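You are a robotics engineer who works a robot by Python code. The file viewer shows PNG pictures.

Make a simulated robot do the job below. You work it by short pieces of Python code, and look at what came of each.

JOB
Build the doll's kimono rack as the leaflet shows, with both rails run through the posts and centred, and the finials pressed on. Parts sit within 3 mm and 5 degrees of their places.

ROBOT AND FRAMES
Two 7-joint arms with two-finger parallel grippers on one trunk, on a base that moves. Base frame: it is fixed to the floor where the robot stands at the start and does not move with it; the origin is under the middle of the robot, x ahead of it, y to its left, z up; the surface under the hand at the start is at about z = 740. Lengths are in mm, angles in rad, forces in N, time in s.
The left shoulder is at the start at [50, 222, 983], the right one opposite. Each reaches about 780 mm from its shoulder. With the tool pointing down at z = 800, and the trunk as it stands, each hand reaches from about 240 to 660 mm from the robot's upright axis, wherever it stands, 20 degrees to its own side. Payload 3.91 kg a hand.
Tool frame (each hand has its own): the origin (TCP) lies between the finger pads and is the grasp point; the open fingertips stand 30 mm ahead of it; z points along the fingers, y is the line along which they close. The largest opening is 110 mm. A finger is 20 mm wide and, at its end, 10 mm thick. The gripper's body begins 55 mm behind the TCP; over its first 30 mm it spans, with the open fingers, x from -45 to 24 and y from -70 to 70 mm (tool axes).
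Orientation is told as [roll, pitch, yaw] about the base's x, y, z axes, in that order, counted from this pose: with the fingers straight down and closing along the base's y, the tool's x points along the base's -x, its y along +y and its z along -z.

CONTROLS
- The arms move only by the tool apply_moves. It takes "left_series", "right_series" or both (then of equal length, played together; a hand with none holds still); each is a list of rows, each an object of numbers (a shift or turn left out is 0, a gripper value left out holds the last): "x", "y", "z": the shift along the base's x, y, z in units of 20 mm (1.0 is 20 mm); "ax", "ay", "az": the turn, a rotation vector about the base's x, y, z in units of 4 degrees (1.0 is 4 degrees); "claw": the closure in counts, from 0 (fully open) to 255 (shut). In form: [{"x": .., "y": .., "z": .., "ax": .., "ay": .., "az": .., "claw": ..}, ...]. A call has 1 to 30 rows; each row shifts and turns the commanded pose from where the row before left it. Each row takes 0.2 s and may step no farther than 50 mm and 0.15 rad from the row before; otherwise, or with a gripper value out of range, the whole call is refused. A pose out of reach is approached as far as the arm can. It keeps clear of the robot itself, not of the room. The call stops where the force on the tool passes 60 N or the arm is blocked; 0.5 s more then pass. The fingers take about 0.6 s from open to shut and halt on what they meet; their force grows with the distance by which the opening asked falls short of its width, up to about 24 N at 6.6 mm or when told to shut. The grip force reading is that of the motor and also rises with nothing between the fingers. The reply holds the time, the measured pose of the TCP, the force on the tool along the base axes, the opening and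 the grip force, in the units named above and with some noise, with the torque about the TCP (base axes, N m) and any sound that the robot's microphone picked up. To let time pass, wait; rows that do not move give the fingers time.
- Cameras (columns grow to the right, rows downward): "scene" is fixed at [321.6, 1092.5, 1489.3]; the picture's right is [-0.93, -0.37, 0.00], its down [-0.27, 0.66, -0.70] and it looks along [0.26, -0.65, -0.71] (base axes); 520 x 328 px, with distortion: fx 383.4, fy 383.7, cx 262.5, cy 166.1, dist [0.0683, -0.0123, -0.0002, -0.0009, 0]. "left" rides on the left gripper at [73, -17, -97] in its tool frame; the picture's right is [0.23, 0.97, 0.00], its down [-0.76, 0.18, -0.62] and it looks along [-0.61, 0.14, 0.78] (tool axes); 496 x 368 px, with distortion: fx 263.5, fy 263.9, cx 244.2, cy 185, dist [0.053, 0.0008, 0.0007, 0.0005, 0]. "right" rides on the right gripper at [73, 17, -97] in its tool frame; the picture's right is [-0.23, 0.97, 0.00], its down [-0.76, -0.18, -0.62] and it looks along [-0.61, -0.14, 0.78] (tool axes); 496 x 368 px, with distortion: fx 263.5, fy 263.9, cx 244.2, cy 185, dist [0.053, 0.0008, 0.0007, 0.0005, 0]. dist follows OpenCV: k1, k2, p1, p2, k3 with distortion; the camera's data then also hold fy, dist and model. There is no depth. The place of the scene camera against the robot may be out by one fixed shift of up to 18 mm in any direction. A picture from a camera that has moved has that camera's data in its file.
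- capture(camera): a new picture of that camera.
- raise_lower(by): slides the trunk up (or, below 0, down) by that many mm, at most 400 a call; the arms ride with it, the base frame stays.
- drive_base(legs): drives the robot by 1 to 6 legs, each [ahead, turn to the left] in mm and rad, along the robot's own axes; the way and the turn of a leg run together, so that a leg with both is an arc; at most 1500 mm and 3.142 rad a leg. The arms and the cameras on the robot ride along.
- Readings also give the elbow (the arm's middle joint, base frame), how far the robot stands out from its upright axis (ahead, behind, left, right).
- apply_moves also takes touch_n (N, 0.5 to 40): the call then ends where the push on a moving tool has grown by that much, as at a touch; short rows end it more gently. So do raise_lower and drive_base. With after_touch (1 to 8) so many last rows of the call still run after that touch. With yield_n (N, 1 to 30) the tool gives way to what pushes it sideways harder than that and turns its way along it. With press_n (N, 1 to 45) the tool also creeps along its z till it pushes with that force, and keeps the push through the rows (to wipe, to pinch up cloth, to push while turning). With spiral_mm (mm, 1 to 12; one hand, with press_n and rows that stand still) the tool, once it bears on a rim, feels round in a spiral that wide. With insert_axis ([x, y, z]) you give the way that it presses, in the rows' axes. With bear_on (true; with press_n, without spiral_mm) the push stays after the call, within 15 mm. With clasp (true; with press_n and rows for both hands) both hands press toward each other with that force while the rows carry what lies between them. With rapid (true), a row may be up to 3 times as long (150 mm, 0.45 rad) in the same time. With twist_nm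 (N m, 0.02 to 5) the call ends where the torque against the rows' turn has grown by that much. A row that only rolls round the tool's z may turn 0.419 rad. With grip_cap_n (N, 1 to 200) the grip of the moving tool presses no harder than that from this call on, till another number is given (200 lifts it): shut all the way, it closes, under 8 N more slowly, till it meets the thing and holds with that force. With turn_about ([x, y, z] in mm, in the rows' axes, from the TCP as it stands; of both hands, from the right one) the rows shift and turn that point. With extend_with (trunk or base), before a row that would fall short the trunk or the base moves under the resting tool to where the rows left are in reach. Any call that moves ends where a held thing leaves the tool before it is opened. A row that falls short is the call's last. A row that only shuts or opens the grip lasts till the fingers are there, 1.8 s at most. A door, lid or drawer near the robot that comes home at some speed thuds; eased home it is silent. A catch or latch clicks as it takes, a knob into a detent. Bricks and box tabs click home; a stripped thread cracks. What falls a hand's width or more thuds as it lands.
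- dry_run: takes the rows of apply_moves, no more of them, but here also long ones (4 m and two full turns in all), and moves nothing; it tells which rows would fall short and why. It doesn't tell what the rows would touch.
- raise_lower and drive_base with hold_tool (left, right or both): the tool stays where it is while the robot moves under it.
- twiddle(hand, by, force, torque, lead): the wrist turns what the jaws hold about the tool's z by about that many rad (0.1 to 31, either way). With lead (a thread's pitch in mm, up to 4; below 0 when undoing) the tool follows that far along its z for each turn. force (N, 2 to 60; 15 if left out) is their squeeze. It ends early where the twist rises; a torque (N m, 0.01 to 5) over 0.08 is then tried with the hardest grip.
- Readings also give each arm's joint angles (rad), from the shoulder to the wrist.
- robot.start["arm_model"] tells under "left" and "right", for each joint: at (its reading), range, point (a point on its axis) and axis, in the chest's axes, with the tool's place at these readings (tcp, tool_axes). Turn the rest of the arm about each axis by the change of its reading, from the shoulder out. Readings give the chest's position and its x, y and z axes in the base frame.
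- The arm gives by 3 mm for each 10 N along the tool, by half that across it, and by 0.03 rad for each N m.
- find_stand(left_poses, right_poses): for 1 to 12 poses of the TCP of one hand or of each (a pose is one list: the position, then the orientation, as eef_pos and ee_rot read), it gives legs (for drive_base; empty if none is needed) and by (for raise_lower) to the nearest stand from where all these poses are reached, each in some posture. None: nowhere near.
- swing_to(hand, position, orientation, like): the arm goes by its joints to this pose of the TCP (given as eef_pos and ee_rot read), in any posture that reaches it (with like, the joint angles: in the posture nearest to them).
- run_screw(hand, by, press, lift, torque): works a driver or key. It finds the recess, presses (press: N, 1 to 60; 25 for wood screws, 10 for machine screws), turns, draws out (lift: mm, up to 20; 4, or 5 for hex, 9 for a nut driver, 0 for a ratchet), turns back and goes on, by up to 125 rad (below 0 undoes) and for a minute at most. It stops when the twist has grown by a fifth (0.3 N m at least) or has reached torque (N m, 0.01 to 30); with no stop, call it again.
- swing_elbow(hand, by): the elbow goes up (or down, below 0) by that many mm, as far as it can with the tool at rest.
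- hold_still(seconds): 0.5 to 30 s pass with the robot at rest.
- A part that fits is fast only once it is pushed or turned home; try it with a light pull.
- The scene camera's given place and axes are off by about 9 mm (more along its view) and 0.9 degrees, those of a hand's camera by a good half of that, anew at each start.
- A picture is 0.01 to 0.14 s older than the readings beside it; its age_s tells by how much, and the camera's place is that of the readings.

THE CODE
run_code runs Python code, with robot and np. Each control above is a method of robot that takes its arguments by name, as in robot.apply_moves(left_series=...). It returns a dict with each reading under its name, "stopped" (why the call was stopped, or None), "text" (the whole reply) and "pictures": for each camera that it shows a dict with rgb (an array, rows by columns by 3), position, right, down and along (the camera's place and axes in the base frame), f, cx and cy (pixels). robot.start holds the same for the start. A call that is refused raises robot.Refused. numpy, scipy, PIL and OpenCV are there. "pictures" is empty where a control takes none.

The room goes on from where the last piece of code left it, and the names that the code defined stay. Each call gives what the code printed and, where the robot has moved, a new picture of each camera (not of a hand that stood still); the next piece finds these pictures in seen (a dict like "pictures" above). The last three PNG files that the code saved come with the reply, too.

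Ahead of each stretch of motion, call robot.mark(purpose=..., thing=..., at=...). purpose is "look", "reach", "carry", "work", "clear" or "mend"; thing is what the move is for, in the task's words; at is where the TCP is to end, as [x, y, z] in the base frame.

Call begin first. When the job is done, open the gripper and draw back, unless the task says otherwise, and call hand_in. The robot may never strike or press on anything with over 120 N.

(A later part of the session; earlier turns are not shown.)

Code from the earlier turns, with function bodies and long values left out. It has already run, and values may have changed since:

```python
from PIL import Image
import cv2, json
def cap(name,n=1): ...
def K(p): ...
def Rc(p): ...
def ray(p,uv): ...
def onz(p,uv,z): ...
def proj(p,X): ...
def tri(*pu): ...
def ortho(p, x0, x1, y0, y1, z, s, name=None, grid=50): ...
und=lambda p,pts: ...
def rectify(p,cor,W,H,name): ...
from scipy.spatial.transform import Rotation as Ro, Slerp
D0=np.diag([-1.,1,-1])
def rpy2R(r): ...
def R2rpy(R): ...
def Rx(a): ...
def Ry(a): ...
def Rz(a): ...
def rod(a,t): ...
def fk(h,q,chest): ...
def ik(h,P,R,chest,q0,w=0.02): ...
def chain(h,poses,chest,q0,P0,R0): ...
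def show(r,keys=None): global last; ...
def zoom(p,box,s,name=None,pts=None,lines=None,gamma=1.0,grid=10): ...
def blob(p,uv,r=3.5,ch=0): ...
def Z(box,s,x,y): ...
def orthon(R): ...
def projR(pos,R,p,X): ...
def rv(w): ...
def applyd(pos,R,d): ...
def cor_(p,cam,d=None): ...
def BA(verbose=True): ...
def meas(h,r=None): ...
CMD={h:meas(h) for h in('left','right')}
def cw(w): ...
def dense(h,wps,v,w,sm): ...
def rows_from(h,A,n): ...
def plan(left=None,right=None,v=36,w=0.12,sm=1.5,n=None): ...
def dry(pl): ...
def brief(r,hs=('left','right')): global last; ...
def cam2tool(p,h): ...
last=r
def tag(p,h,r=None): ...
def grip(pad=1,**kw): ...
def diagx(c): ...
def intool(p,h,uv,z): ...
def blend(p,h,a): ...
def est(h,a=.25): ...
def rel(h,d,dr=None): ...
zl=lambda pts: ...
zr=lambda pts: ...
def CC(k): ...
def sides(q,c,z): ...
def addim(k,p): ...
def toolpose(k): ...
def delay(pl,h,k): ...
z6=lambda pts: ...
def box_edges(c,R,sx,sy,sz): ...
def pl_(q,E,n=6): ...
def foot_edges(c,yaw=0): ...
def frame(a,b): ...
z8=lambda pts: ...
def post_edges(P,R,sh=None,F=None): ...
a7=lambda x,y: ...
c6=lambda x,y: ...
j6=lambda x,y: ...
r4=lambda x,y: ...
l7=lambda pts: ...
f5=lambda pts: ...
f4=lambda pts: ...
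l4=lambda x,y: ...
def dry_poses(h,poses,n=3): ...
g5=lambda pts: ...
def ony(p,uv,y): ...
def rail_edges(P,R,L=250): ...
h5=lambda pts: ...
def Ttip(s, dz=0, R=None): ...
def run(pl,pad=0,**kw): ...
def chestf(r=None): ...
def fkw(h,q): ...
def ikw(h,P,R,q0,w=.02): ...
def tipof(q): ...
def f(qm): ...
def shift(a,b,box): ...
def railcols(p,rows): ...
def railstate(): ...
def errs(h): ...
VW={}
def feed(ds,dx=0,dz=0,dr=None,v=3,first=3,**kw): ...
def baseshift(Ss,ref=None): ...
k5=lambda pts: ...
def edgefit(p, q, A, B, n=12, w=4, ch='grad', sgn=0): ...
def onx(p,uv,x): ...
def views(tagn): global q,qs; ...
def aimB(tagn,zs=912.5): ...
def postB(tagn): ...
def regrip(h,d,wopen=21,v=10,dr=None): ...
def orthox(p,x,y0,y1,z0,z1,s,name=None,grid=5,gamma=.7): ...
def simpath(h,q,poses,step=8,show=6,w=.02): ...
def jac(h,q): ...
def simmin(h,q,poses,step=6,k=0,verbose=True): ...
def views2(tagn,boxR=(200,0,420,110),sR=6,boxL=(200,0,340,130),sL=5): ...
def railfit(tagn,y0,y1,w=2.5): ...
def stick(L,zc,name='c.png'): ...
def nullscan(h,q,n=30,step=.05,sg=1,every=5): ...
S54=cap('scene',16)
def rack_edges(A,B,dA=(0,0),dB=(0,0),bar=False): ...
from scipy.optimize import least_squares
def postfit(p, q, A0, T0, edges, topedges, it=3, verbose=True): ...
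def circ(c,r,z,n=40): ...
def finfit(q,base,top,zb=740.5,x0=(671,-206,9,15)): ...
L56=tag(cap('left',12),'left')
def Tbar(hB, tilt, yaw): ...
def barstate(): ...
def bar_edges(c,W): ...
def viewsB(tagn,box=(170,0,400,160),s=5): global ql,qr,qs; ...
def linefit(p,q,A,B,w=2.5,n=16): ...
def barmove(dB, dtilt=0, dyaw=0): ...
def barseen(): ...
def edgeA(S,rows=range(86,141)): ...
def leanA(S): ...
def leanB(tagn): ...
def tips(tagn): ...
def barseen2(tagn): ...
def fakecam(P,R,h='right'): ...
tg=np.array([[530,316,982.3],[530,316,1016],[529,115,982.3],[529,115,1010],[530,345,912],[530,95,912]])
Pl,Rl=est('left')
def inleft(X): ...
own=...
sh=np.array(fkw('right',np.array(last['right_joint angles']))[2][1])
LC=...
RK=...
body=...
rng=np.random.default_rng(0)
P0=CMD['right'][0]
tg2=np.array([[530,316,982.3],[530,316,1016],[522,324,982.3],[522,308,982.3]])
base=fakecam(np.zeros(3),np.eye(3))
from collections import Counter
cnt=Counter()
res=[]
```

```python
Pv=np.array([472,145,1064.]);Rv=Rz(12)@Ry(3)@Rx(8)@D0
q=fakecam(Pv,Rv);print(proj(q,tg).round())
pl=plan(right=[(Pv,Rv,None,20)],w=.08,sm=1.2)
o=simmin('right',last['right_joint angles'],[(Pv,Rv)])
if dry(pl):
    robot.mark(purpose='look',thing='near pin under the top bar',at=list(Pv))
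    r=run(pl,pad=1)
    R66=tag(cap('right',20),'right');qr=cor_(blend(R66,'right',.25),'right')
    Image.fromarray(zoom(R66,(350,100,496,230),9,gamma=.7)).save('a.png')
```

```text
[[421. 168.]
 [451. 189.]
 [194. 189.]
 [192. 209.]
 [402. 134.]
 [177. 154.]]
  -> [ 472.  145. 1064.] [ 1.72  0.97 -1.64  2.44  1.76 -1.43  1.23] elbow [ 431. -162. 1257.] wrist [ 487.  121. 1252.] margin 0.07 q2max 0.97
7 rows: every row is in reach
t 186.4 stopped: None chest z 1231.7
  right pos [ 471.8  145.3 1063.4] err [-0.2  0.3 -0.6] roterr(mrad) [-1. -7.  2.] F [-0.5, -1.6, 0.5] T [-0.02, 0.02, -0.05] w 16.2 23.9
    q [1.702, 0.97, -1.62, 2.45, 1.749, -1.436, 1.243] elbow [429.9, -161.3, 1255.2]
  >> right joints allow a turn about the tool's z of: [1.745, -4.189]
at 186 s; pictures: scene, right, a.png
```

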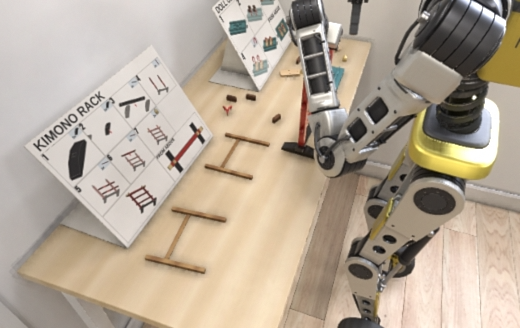

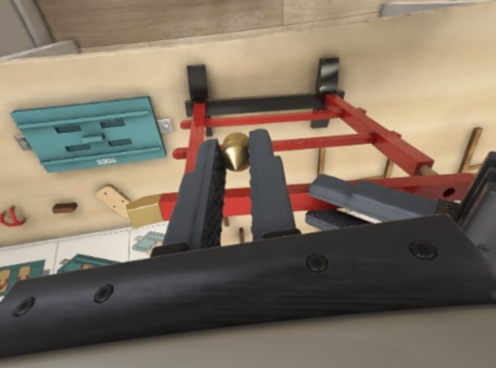

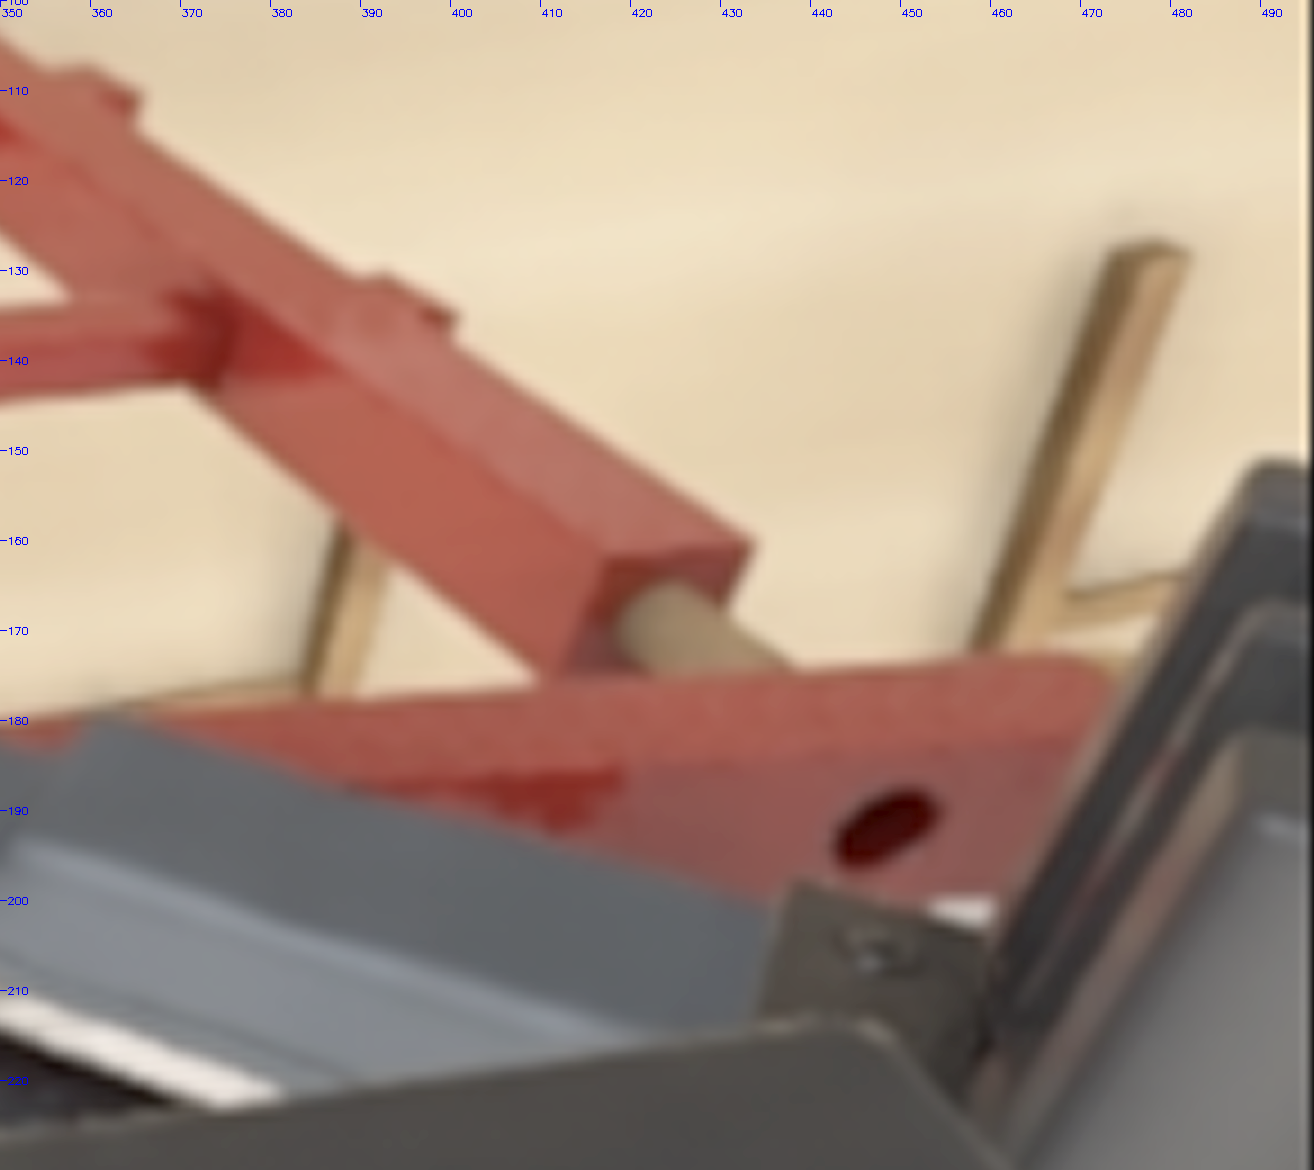

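```python
def measA(Rr,qr,hz,name='a.png',g=(531,318.5)):
    xA=postfit(Rr,qr,[531,319.5],g,[(-1,1,780,815),(-1,1,855,890),(-1,1,940,976),(1,-1,925,975),(1,-1,850,885)],[((-1,-.6,772.3),(-1,.6,772.3)),((-1,-.6,982.3),(-1,.6,982.3)),((-.85,1,982.3),(-.3,1,982.3)),((-.6,-1,982.3),(.3,-1,982.3))])
    return xA
print(qr['position'])
for nm,u in(('front-outer',(433.9,160.2)),('front-inner',(417.2,162.4))):print(nm,onz(qr,u,982.3))
xA=measA(R66,qr,1016)
tip=xA[2:]+(xA[2:]-xA[:2])*.1;print('pin tip',tip)
u=blob(R66,(448.5,192),8.5);print(u)
for z in(1015,1016,1017):print(z,onz(qr,u,z))
for z in(1003,1004,1005):
    pts=edgefit(R66,qr,np.array([521,262,z-1.5]),np.array([521,330,z]),w=3,n=14);print(z,np.array([onz(qr,u_,z-1.5+1.5*t)[:2] for u_,t in zip(pts,np.linspace(0,1,14))])[[0,3,6,11,13]].round(1).tolist())
ls=pl_(qr,rack_edges(xA[2:],[529,115])[:12])+[proj(qr,circ(xA[2:],4,982.3)),proj(qr,circ(tip,4,1003)),proj(qr,circ(tip,4.5,1016))]
Image.fromarray(zoom(R66,(395,145,475,210),16,lines=ls,gamma=.7)).save('a.png')
```

```text
[ 402.43  138.32 1167.4 ]
front-outer [522.98 325.33 982.3 ]
front-inner [523.63 310.67 982.3 ]
base [530.58 318.29] top [530.89 318.17] rms px 0.39 [np.float64(0.05), np.float64(0.15), np.float64(0.34), np.float64(-0.53), np.float64(-0.27), np.float64(-0.04), np.float64(-0.05), np.float64(0.32), np.float64(-0.23)]
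pin tip [530.92 318.15]
(np.float64(448.2128215677259), np.float64(192.00217806926258))
1015 [ 532.7   316.08 1015.  ]
1016 [ 531.84  314.91 1016.  ]
1017 [ 530.99  313.75 1017.  ]
1003 [[519.6, 261.5], [522.8, 278.4], [522.7, 294.1], [523.6, 320.8], [523.6, 331.4]]
1004 [[518.9, 261.3], [522.1, 278.1], [522.0, 293.8], [523.1, 320.6], [523.4, 331.3]]
1005 [[518.4, 261.1], [521.4, 277.8], [521.3, 293.5], [522.4, 320.2], [522.7, 330.9]]
at 186 s; pictures: a.png
```

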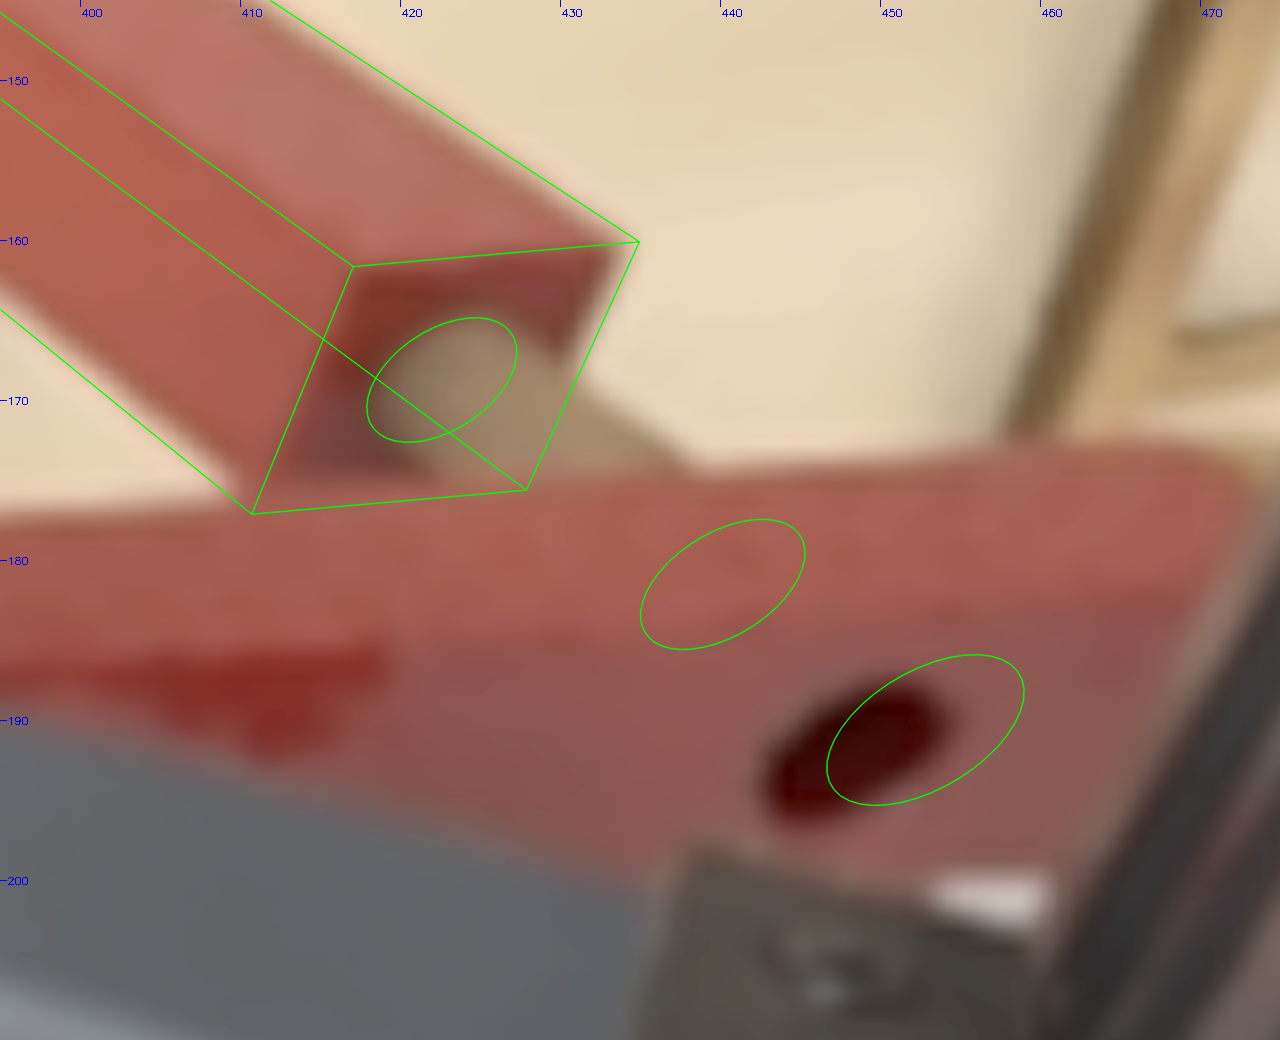

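```python
q66=dict(qr)
P1,R1=barmove([0,0,0],.7);P2=P1+[-.45,5.5,0];R2=rv(np.array([0,0,.0035]))@R1
robot.mark(purpose='mend',thing='top bar: near hole over its pin',at=list(P2))
r=run(plan(left=[(P1,R1,None,1.2),(P2,R2,None,1.6)],w=.008,sm=.5),pad=2,touch_n=3)
def lookA(tagn,hz,u0,g):
    Rr=tag(cap('right',20),'right');VW[tagn]=(cap('scene',10),Rr,tag(cap('left',6),'left'))
    xA=measA(Rr,q66,hz,g=g);tip=xA[2:]+(xA[2:]-xA[:2])*.1
    u=blob(Rr,u0,8.5);u=blob(Rr,u,8.5);print('pin tip',tip,'hole px',np.round(u,1),'hole top',onz(q66,u,hz))
    ls=pl_(q66,rack_edges(xA[2:],[529,115])[:12])+[proj(q66,circ(xA[2:],4,982.3)),proj(q66,circ(tip,4,1003)),proj(q66,circ(tip,4.5,hz))]
    Image.fromarray(zoom(Rr,(395,140,480,210),15,lines=ls,gamma=.7)).save('a.png');return Rr
c,W=barstate();hz=1015.8+((c+100*W[:,1])[2]-1015.49)
lookA(67,hz,proj(q66,[531,320.5,hz])[0],(531,321));print(hz,[np.round(VW[67][2]['rgb'][:6,266:269,0].mean(1))])
```

```text
t 188.2 stopped: None chest z 1231.7
  left pos [ 528.2  235.4 1030.4] err [-1.55  0.28 -0.41] roterr(mrad) [-8.  3. -2.] F [0.6, -0.1, -0.9] T [0.0, 0.02, 0.01] w 17.0 24.2
    q [0.387, 0.061, -0.604, 2.152, 0.881, -1.723, 2.691] elbow [389.9, 524.3, 962.3]
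  >> left_mean force: [-0.01, -0.08, -0.45]
  >> right_mean force: [0.05, 0.01, -0.34]
  >> left joints allow a turn about the tool's z of: [6.283, -0.349]
top hole B [ 529.69  120.96 1011.57] A [ 529.34  320.89 1016.96] | bottom B [529.68 121.29 999.57] A [ 529.33  321.21 1004.96] roll mrad -0.5
base [530.33 318.11] top [530.74 321.21] rms px 0.39 [np.float64(0.13), np.float64(0.1), np.float64(0.35), np.float64(-0.54), np.float64(-0.34), np.float64(-0.03), np.float64(-0.07), np.float64(0.38), np.float64(-0.24)]
pin tip [530.78 321.52] hole px [458.6 192.8] hole top [ 532.62  322.49 1017.27]
1017.2689101632634 [array([ 58.,  61.,  75.,  94., 111., 132.])]
at 188 s; pictures: scene, left, a.png
```

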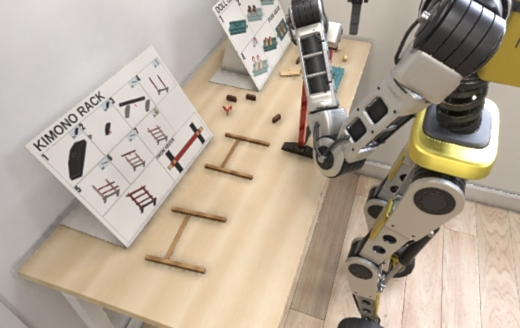

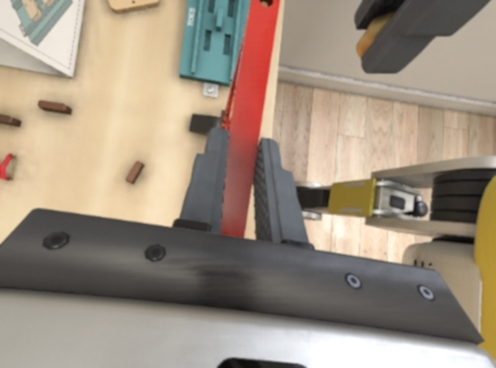

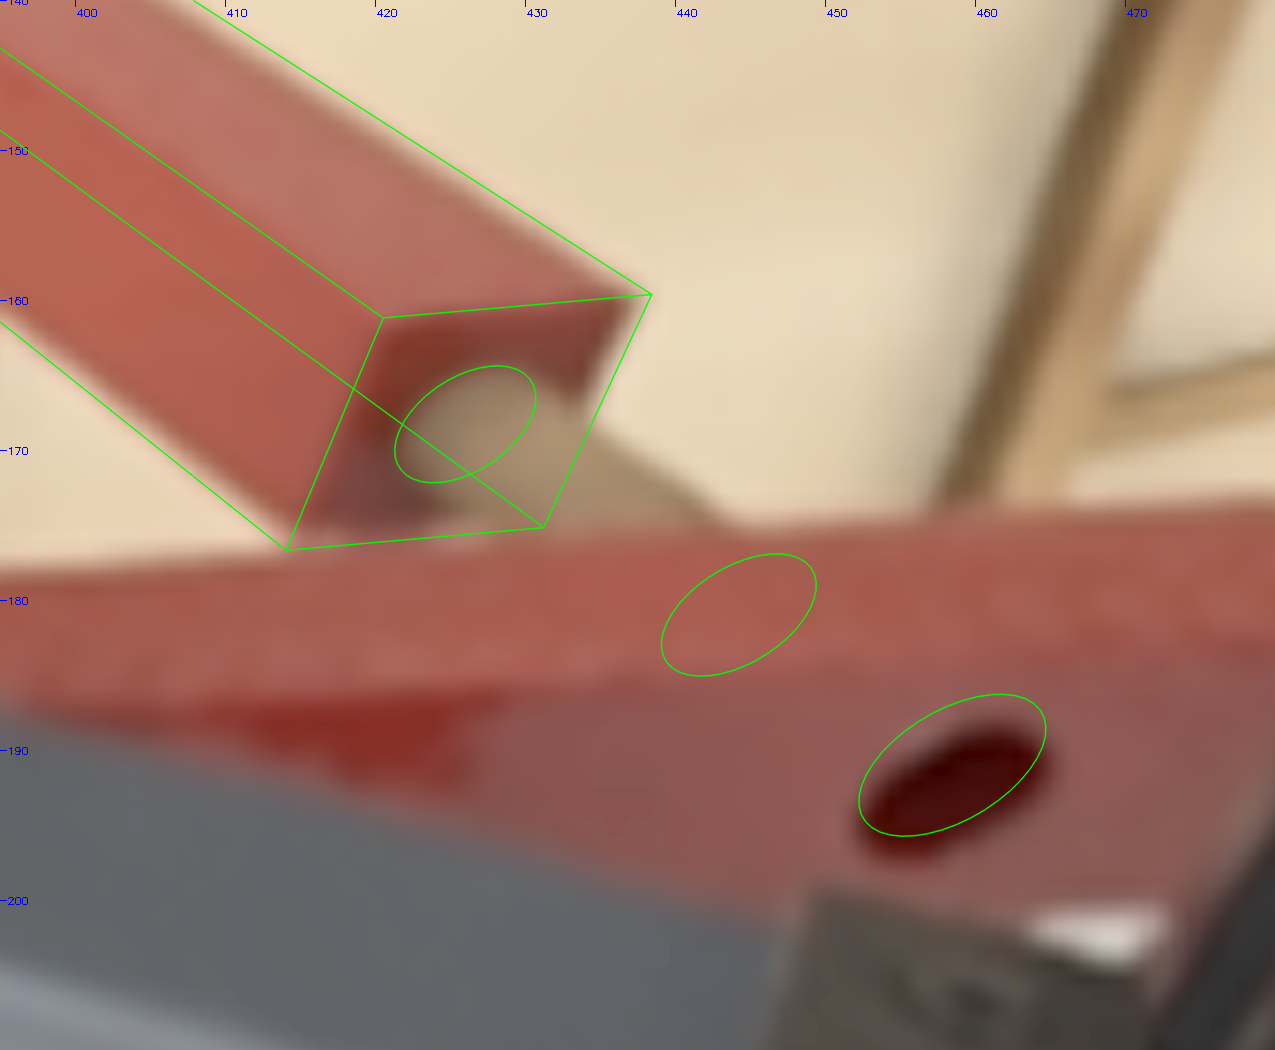

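```python
P1,R1=barmove([-.2,0,0],0,-.0028);CM=CMD['left'];CMD['left']=(P1,R1);P2,R2=barmove([0,0,-.8],-2.2);CMD['left']=CM
robot.mark(purpose='carry',thing='top bar onto the near pin',at=list(P2))
r=run(plan(left=[(P1,R1,None,1.0),(P2,R2,None,1.2)],w=.007,sm=.4),pad=2,touch_n=3)
c,W=barstate();hz=1016.5+((c+100*W[:,1])[2]-1015.49)
lookA(68,hz,proj(q66,[531,321.5,hz])[0],(531,321));print(hz,[np.round(VW[68][2]['rgb'][:8,266:269,0].mean(1))])
```

```text
t 190.7 stopped: stopped in row 9 (left hand): the force on the tool changed by as much as was asked; the commanded pose now lies on the row's line, as far along as the tool got chest z 1231.7
  left pos [ 527.6  238.  1026.1] err [0. 0. 0.] roterr(mrad) [0. 0. 0.] F [0.0, -0.4, -0.1] T [0.0, -0.04, -0.02] w 17.0 23.9
    q [0.349, 0.077, -0.593, 2.166, 0.881, -1.684, 2.667] elbow [379.9, 530.0, 957.7]
  >> left_mean force: [0.23, 0.3, 2.4]
  >> right_mean force: [0.01, 0.25, -0.2]
  >> left joints allow a turn about the tool's z of: [6.283, -0.349]
  >> stopped in row 9 (left hand): the force on the tool changed by as much as was asked; the commanded pose now lies on the row's line, as far along as the tool got
top hole B [ 528.95  122.03 1009.71] A [ 527.03  322.02 1009.5 ] | bottom B [528.98 122.02 997.71] A [527.06 322.01 997.5 ] roll mrad 2.6
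base [530.37 318.7 ] top [529.99 319.55] rms px 0.39 [np.float64(0.24), np.float64(0.02), np.float64(0.42), np.float64(-0.5), np.float64(-0.46), np.float64(-0.04), np.float64(-0.03), np.float64(0.37), np.float64(-0.21)]
pin tip [529.95 319.64] hole px [457.6 190.3] hole top [ 535.66  328.7  1010.51]
1010.5067325456461 [array([182., 190., 200., 208., 214., 215., 209., 194.])]
at 191 s; pictures: scene, left, a.png
```

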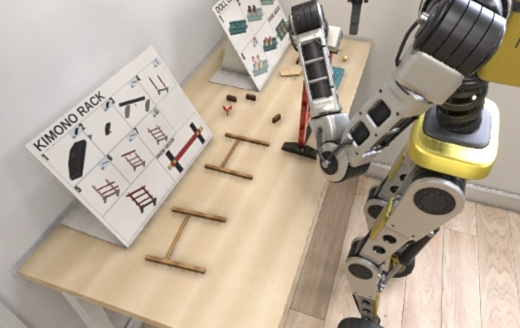

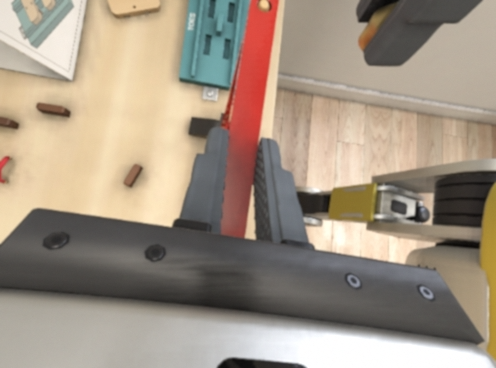

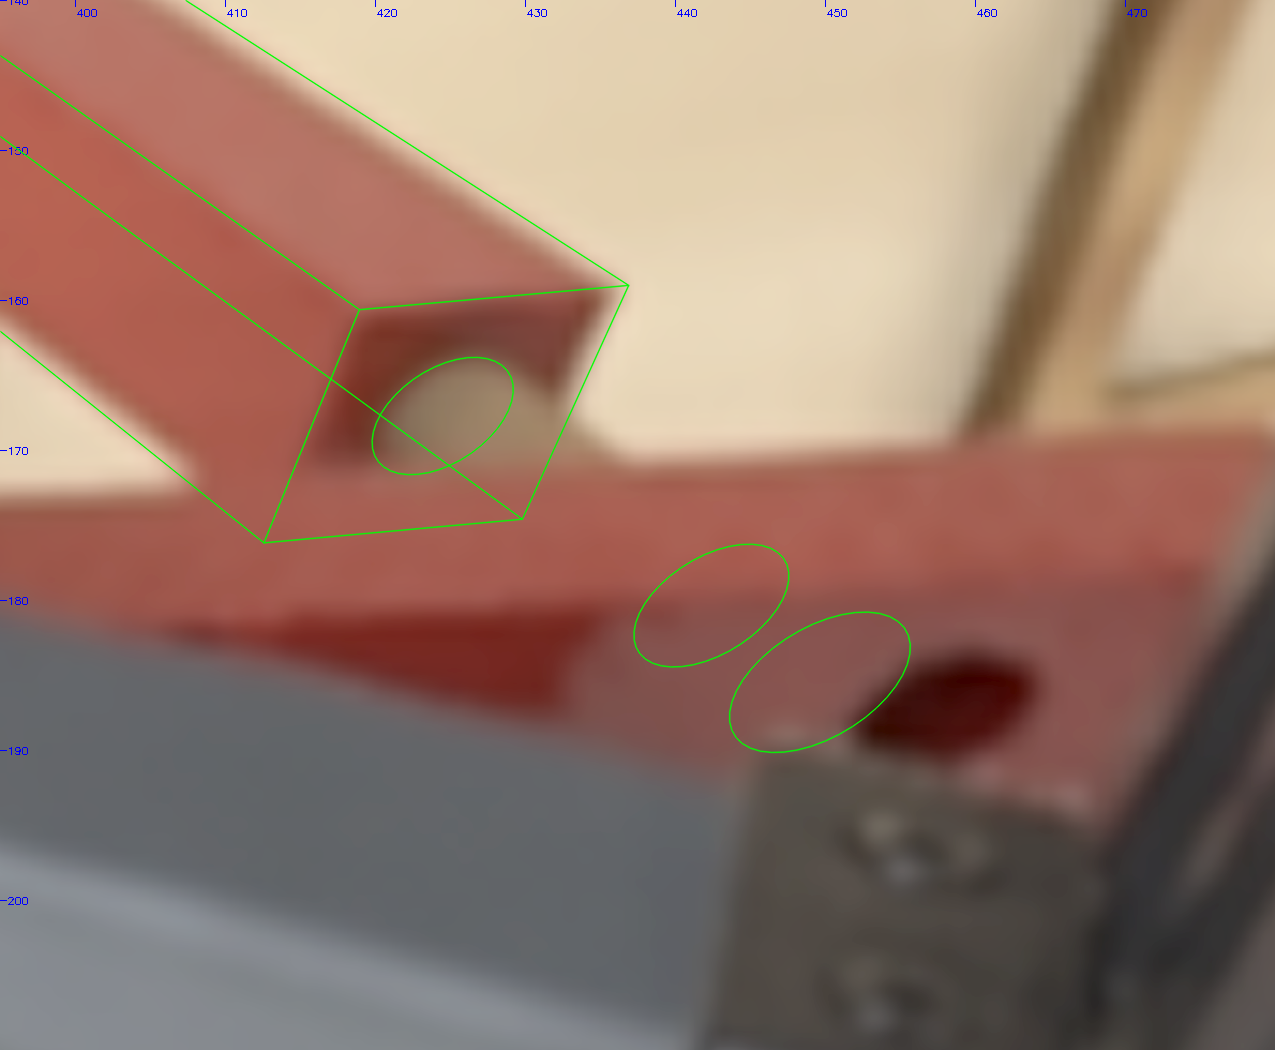

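```python
S68=cap('scene',40);qs=cor_(S68,'scene');Rr=VW[68][1]
Image.fromarray(np.hstack([zoom(S54,(290,58,320,95),22),zoom(S68,(290,58,320,95),22)])).save('a.png')
Image.fromarray(np.hstack([zoom(L56,(245,0,290,30),14),zoom(VW[67][2],(245,0,290,30),14),zoom(VW[68][2],(245,0,290,30),14)])).save('b.png')
for z in(1015,1016,1017):print(z,onz(q66,(458,187.4),z))
Image.fromarray(zoom(Rr,(110,40,496,240),4,gamma=.8)).save('c.png')
```

```text
1015 [ 528.98  322.28 1015.  ]
1016 [ 528.15  321.07 1016.  ]
1017 [ 527.32  319.86 1017.  ]
at 191 s; pictures: a.png, b.png, c.png
```

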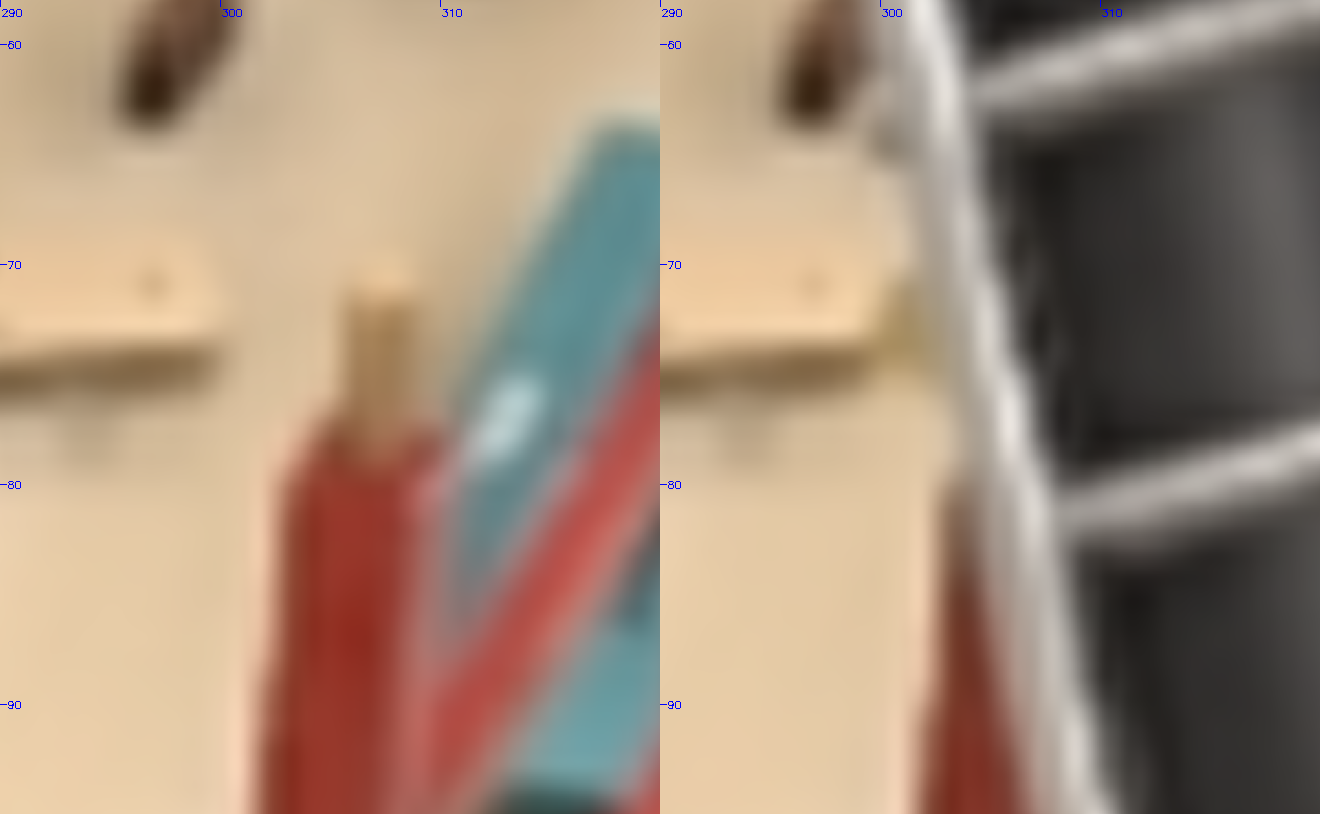

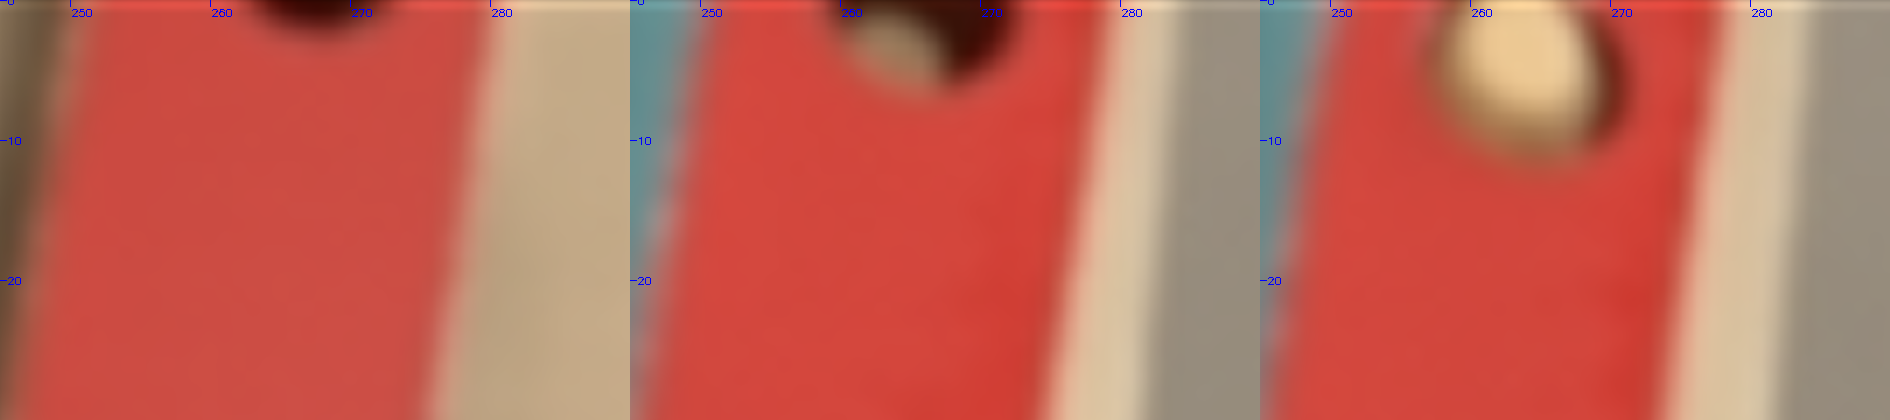

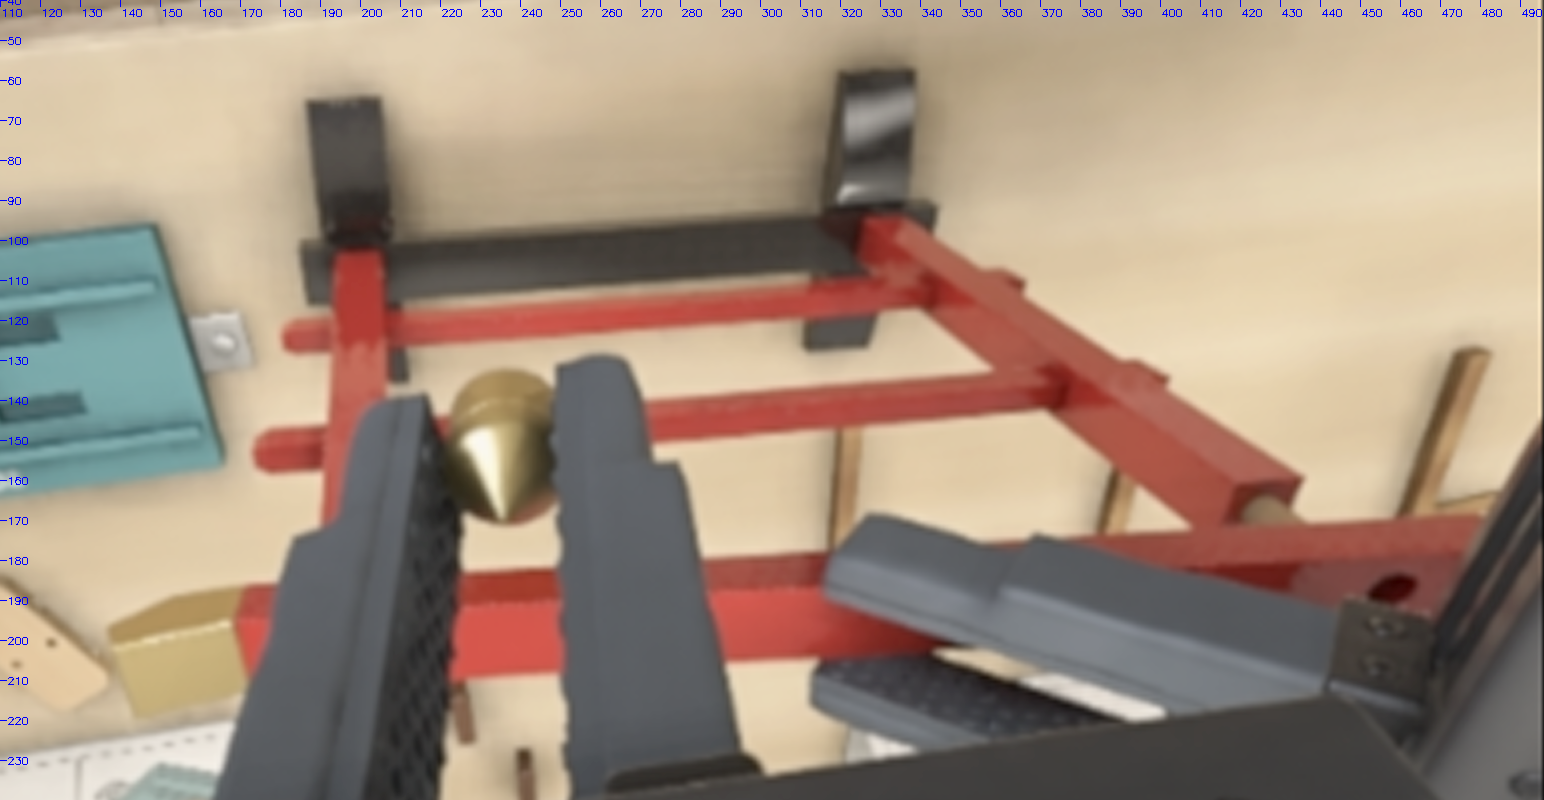

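```python
def tmatch(A,B,box,rad=14,up=6):
    x0,y0,x1,y1=box;a=np.asarray(A['rgb'],np.float32);b=np.asarray(B['rgb'],np.float32)
    X0,Y0,X1,Y1=max(x0-rad,0),max(y0-rad,0),min(x1+rad,b.shape[1]),min(y1+rad,b.shape[0])
    t=cv2.resize(a[y0:y1,x0:x1],None,fx=up,fy=up,interpolation=cv2.INTER_CUBIC);s=cv2.resize(b[Y0:Y1,X0:X1],None,fx=up,fy=up,interpolation=cv2.INTER_CUBIC)
    m=cv2.matchTemplate(s,t,cv2.TM_CCOEFF_NORMED);_,v,_,l=cv2.minMaxLoc(m);return np.array([l[0]/up+X0-x0,l[1]/up+Y0-y0]),round(v,3)
R68=VW[68][1];hA68=np.array([528.3,321.3,1015.8]);gB68=onz(q66,(169,192),1002.5);print(gB68)
def holeA(Rr,guess):
    # darkest ellipse near the guess (red channel), finger excluded by colour
    im=np.asarray(Rr['rgb'],float);u=np.array(guess,float)
    for _ in range(4):
        Y,X=np.mgrid[int(u[1])-7:int(u[1])+8,int(u[0])-9:int(u[0])+10];p=im[Y,X];w=np.clip(32-p[...,1],0,18)*(p[...,1]<32)*((p[...,0]>1.6*p[...,1])|(p[...,1]<12))
        u=np.array([(w*X).sum(),(w*Y).sum()])/w.sum()
    return u
print(holeA(R66,(448,192)),holeA(VW[67][1],(458,193)),holeA(R68,(458,187)))
def solveA(Rr,d0):
    sB,v=tmatch(R68,Rr,(140,184,172,204));uA=holeA(Rr,proj(q66,hA68+d0)[0]);u0=holeA(R68,(458,187))
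    def res(x):
        return np.r_[proj(q66,gB68+[x[3],x[1],x[2]])[0]-proj(q66,gB68)[0]-sB,proj(q66,hA68+x[:3])[0]-proj(q66,hA68)[0]-(uA-u0),(x[2]-d0[2])*.25]
    s=least_squares(res,np.r_[d0,d0[0]]);print('B patch',sB,v,'hole px',uA,'shift A',s.x[:3],'B x',s.x[3].round(2),'res',s.fun.round(2));return hA68+s.x[:3]
P,R=CMD['left']
wp=[(P+[0,0,4.5],R,None,2.5),(P+[1.5,-8,5],R,None,2.5),(P+[1.5,-3.6,3],R,None,1.5)]
robot.mark(purpose='mend',thing='top bar: near hole over its pin',at=list(wp[-1][0]))
e0=est('left')[0]
r=run(plan(left=wp,sm=.3),pad=2,touch_n=4)
d0=est('left')[0]-e0;print('est shift',d0)
Rr=lookA(69,1018.8,proj(q66,hA68+d0)[0],(530.5,318.3));hA=solveA(Rr,d0);print('hole bottom',hA+[0,.73,-12])
```

```text
[ 515.92   99.77 1002.5 ]
[448.31 192.  ] [458.58 192.83] [458.27 187.14]
t 193.0 stopped: None chest z 1231.7
  left pos [ 530.   235.3 1028.8] err [ 0.9  0.9 -0.3] roterr(mrad) [-3.  1. -1.] F [0.1, -0.3, -0.6] T [-0.01, 0.01, -0.04] w 17.0 24.5
    q [0.363, 0.065, -0.595, 2.155, 0.88, -1.689, 2.672] elbow [385.7, 524.1, 961.6]
  >> left_mean force: [-0.18, 0.17, -0.51]
  >> right_mean force: [0.0, -0.28, 0.07]
  >> left joints allow a turn about the tool's z of: [6.283, -0.349]
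est shift [ 3.38 -2.56  3.5 ]
base [530.33 318.25] top [530.89 320.31] rms px 0.39 [np.float64(0.12), np.float64(0.13), np.float64(0.33), np.float64(-0.53), np.float64(-0.3), np.float64(-0.03), np.float64(-0.06), np.float64(0.4), np.float64(-0.26)]
pin tip [530.95 320.52] hole px [455.1 194.9] hole top [ 533.    318.57 1018.8 ]
B patch [-4.17  5.33] 0.986 hole px [455.83 192.8 ] shift A [ 2.91 -3.11  2.99] B x 2.32 res [-0.02  0.    0.02  0.01 -0.13]
hole bottom [ 531.21  318.92 1006.79]
at 193 s; pictures: scene, left, a.png
```

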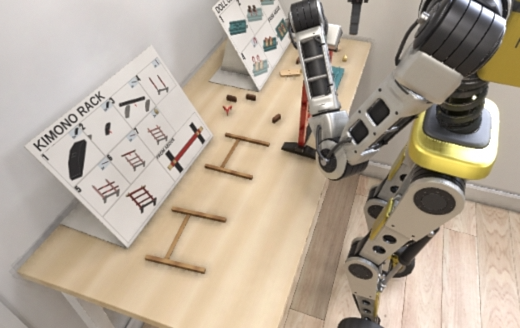

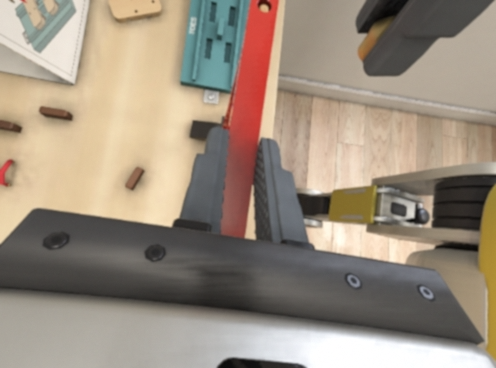

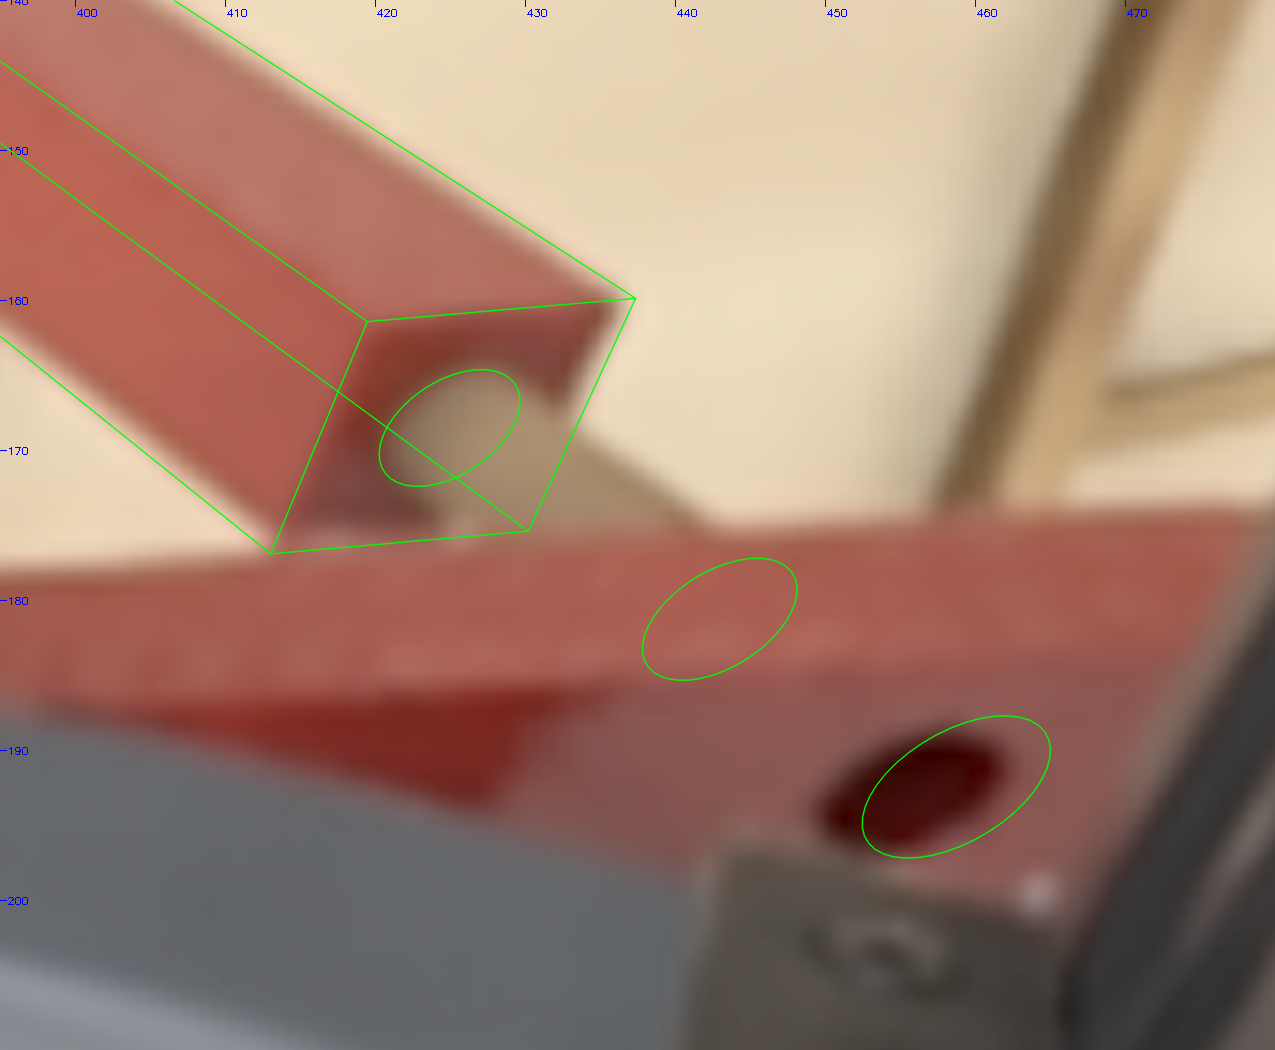

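```python
P,R=CMD['left']
robot.mark(purpose='mend',thing='top bar: near hole over its pin',at=list(P+[-.2,2.3,-1.2]))
r=run(plan(left=[(P+[-.2,2.3,-1.2],R,None,1.0)],sm=.3),pad=2,touch_n=3)
d0=est('left')[0]-e0;print('est shift',d0)
Rr=lookA(70,1017.7,proj(q66,hA68+d0)[0],(530.8,321));hA=solveA(Rr,d0);print('hole bottom',hA+[0,.73,-12])
```

```text
t 194.4 stopped: None chest z 1231.7
  left pos [ 528.5  237.1 1027.7] err [-0.4  0.4 -0.2] roterr(mrad) [-1. -1.  1.] F [0.5, -0.4, -1.0] T [-0.04, 0.02, -0.01] w 17.0 24.2
    q [0.358, 0.07, -0.592, 2.161, 0.883, -1.688, 2.669] elbow [382.7, 525.4, 959.3]
  >> left_mean force: [0.09, 0.35, -0.32]
  >> right_mean force: [-0.03, 0.0, 0.06]
  >> left joints allow a turn about the tool's z of: [6.283, -0.349]
est shift [ 1.49 -1.94  1.9 ]
base [530.35 318.22] top [530.74 321.1 ] rms px 0.39 [np.float64(0.12), np.float64(0.11), np.float64(0.38), np.float64(-0.54), np.float64(-0.31), np.float64(-0.03), np.float64(-0.07), np.float64(0.41), np.float64(-0.26)]
pin tip [530.78 321.38] hole px [457.4 192.5] hole top [ 531.77  320.82 1017.7 ]
B patch [-1.5   3.33] 0.993 hole px [457.95 190.85] shift A [ 1.94 -1.12  2.06] B x 1.41 res [ 0.   -0.   -0.01 -0.    0.04]
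hole bottom [ 530.24  320.91 1005.86]
at 194 s; pictures: scene, a.png
```

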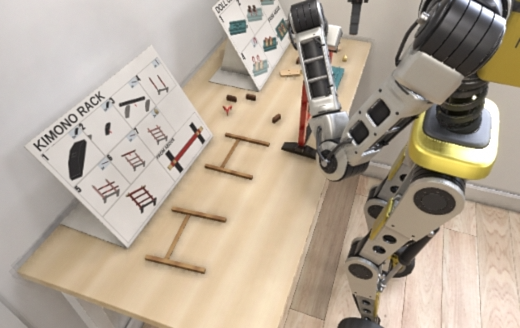

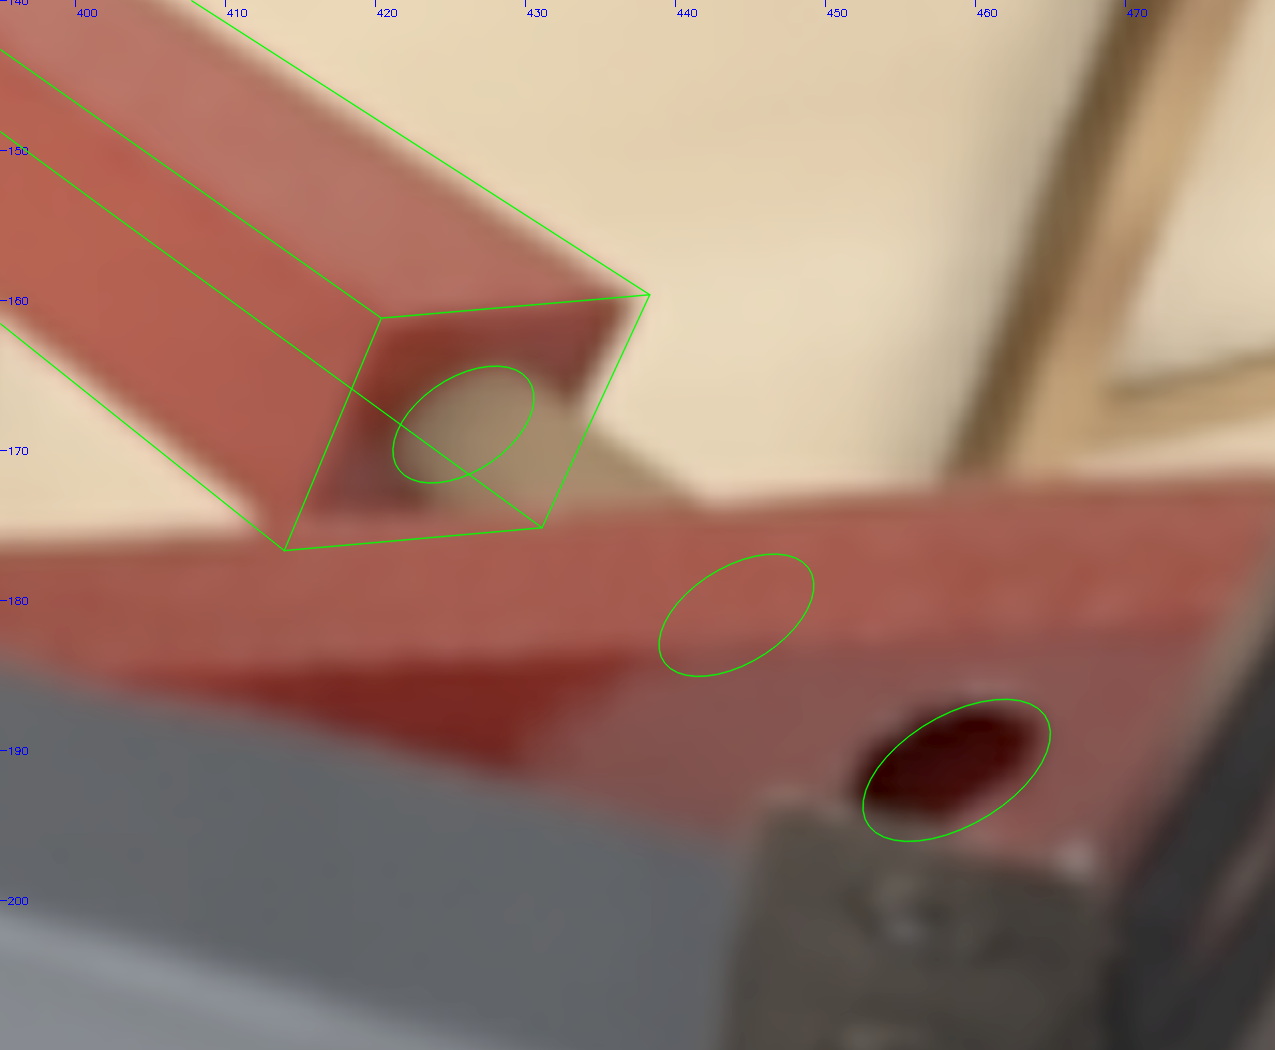

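```python
P,R=CMD['left']
robot.mark(purpose='carry',thing='top bar onto the near pin',at=list(P+[.7,.7,-6]))
r=run(plan(left=[(P+[.7,.7,-1.5],R,None,.8),(P+[.7,.8,-6],R,None,1.2)],sm=.3),pad=2,touch_n=2.2)
d0=est('left')[0]-e0;print('est shift',d0)
Rr=lookA(71,1015.8+d0[2],proj(q66,hA68+d0)[0],(530.8,321));hA=solveA(Rr,d0);print('hole bottom',hA+[0,.73,-12])
Image.fromarray(np.hstack([zoom(VW[70][2],(245,0,290,30),14),zoom(VW[71][2],(245,0,290,30),14)])).save('b.png')
```

```text
t 196.4 stopped: None chest z 1231.7
  left pos [ 529.5  235.6 1021.6] err [-0.1 -1.9 -0.3] roterr(mrad) [-1. -1.  1.] F [0.4, -0.3, -0.3] T [-0.03, -0.04, -0.01] w 17.0 24.5
    q [0.344, 0.079, -0.593, 2.152, 0.878, -1.672, 2.651] elbow [380.8, 530.8, 958.4]
  >> left_mean force: [-0.06, -0.42, 0.06]
  >> right_mean force: [-0.04, -0.35, -0.02]
  >> left joints allow a turn about the tool's z of: [6.283, -0.349]
est shift [ 2.32 -1.61 -3.81]
base [530.28 318.49] top [530.2  318.81] rms px 0.36 [np.float64(0.18), np.float64(0.15), np.float64(0.33), np.float64(-0.55), np.float64(-0.51), np.float64(-0.04), np.float64(-0.02), np.float64(0.33), np.float64(-0.19)]
pin tip [530.2  318.85] hole px [451.6 189.2] hole top [ 532.67  321.22 1011.99]
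B patch [ 0.   -0.67] 0.991 hole px [451.65 186.5 ] shift A [ 2.18 -0.87 -4.19] B x 2.27 res [-0.01  0.    0.01  0.01 -0.09]
hole bottom [530.48 321.16 999.61]
at 196 s; pictures: scene, left, a.png, b.png
```

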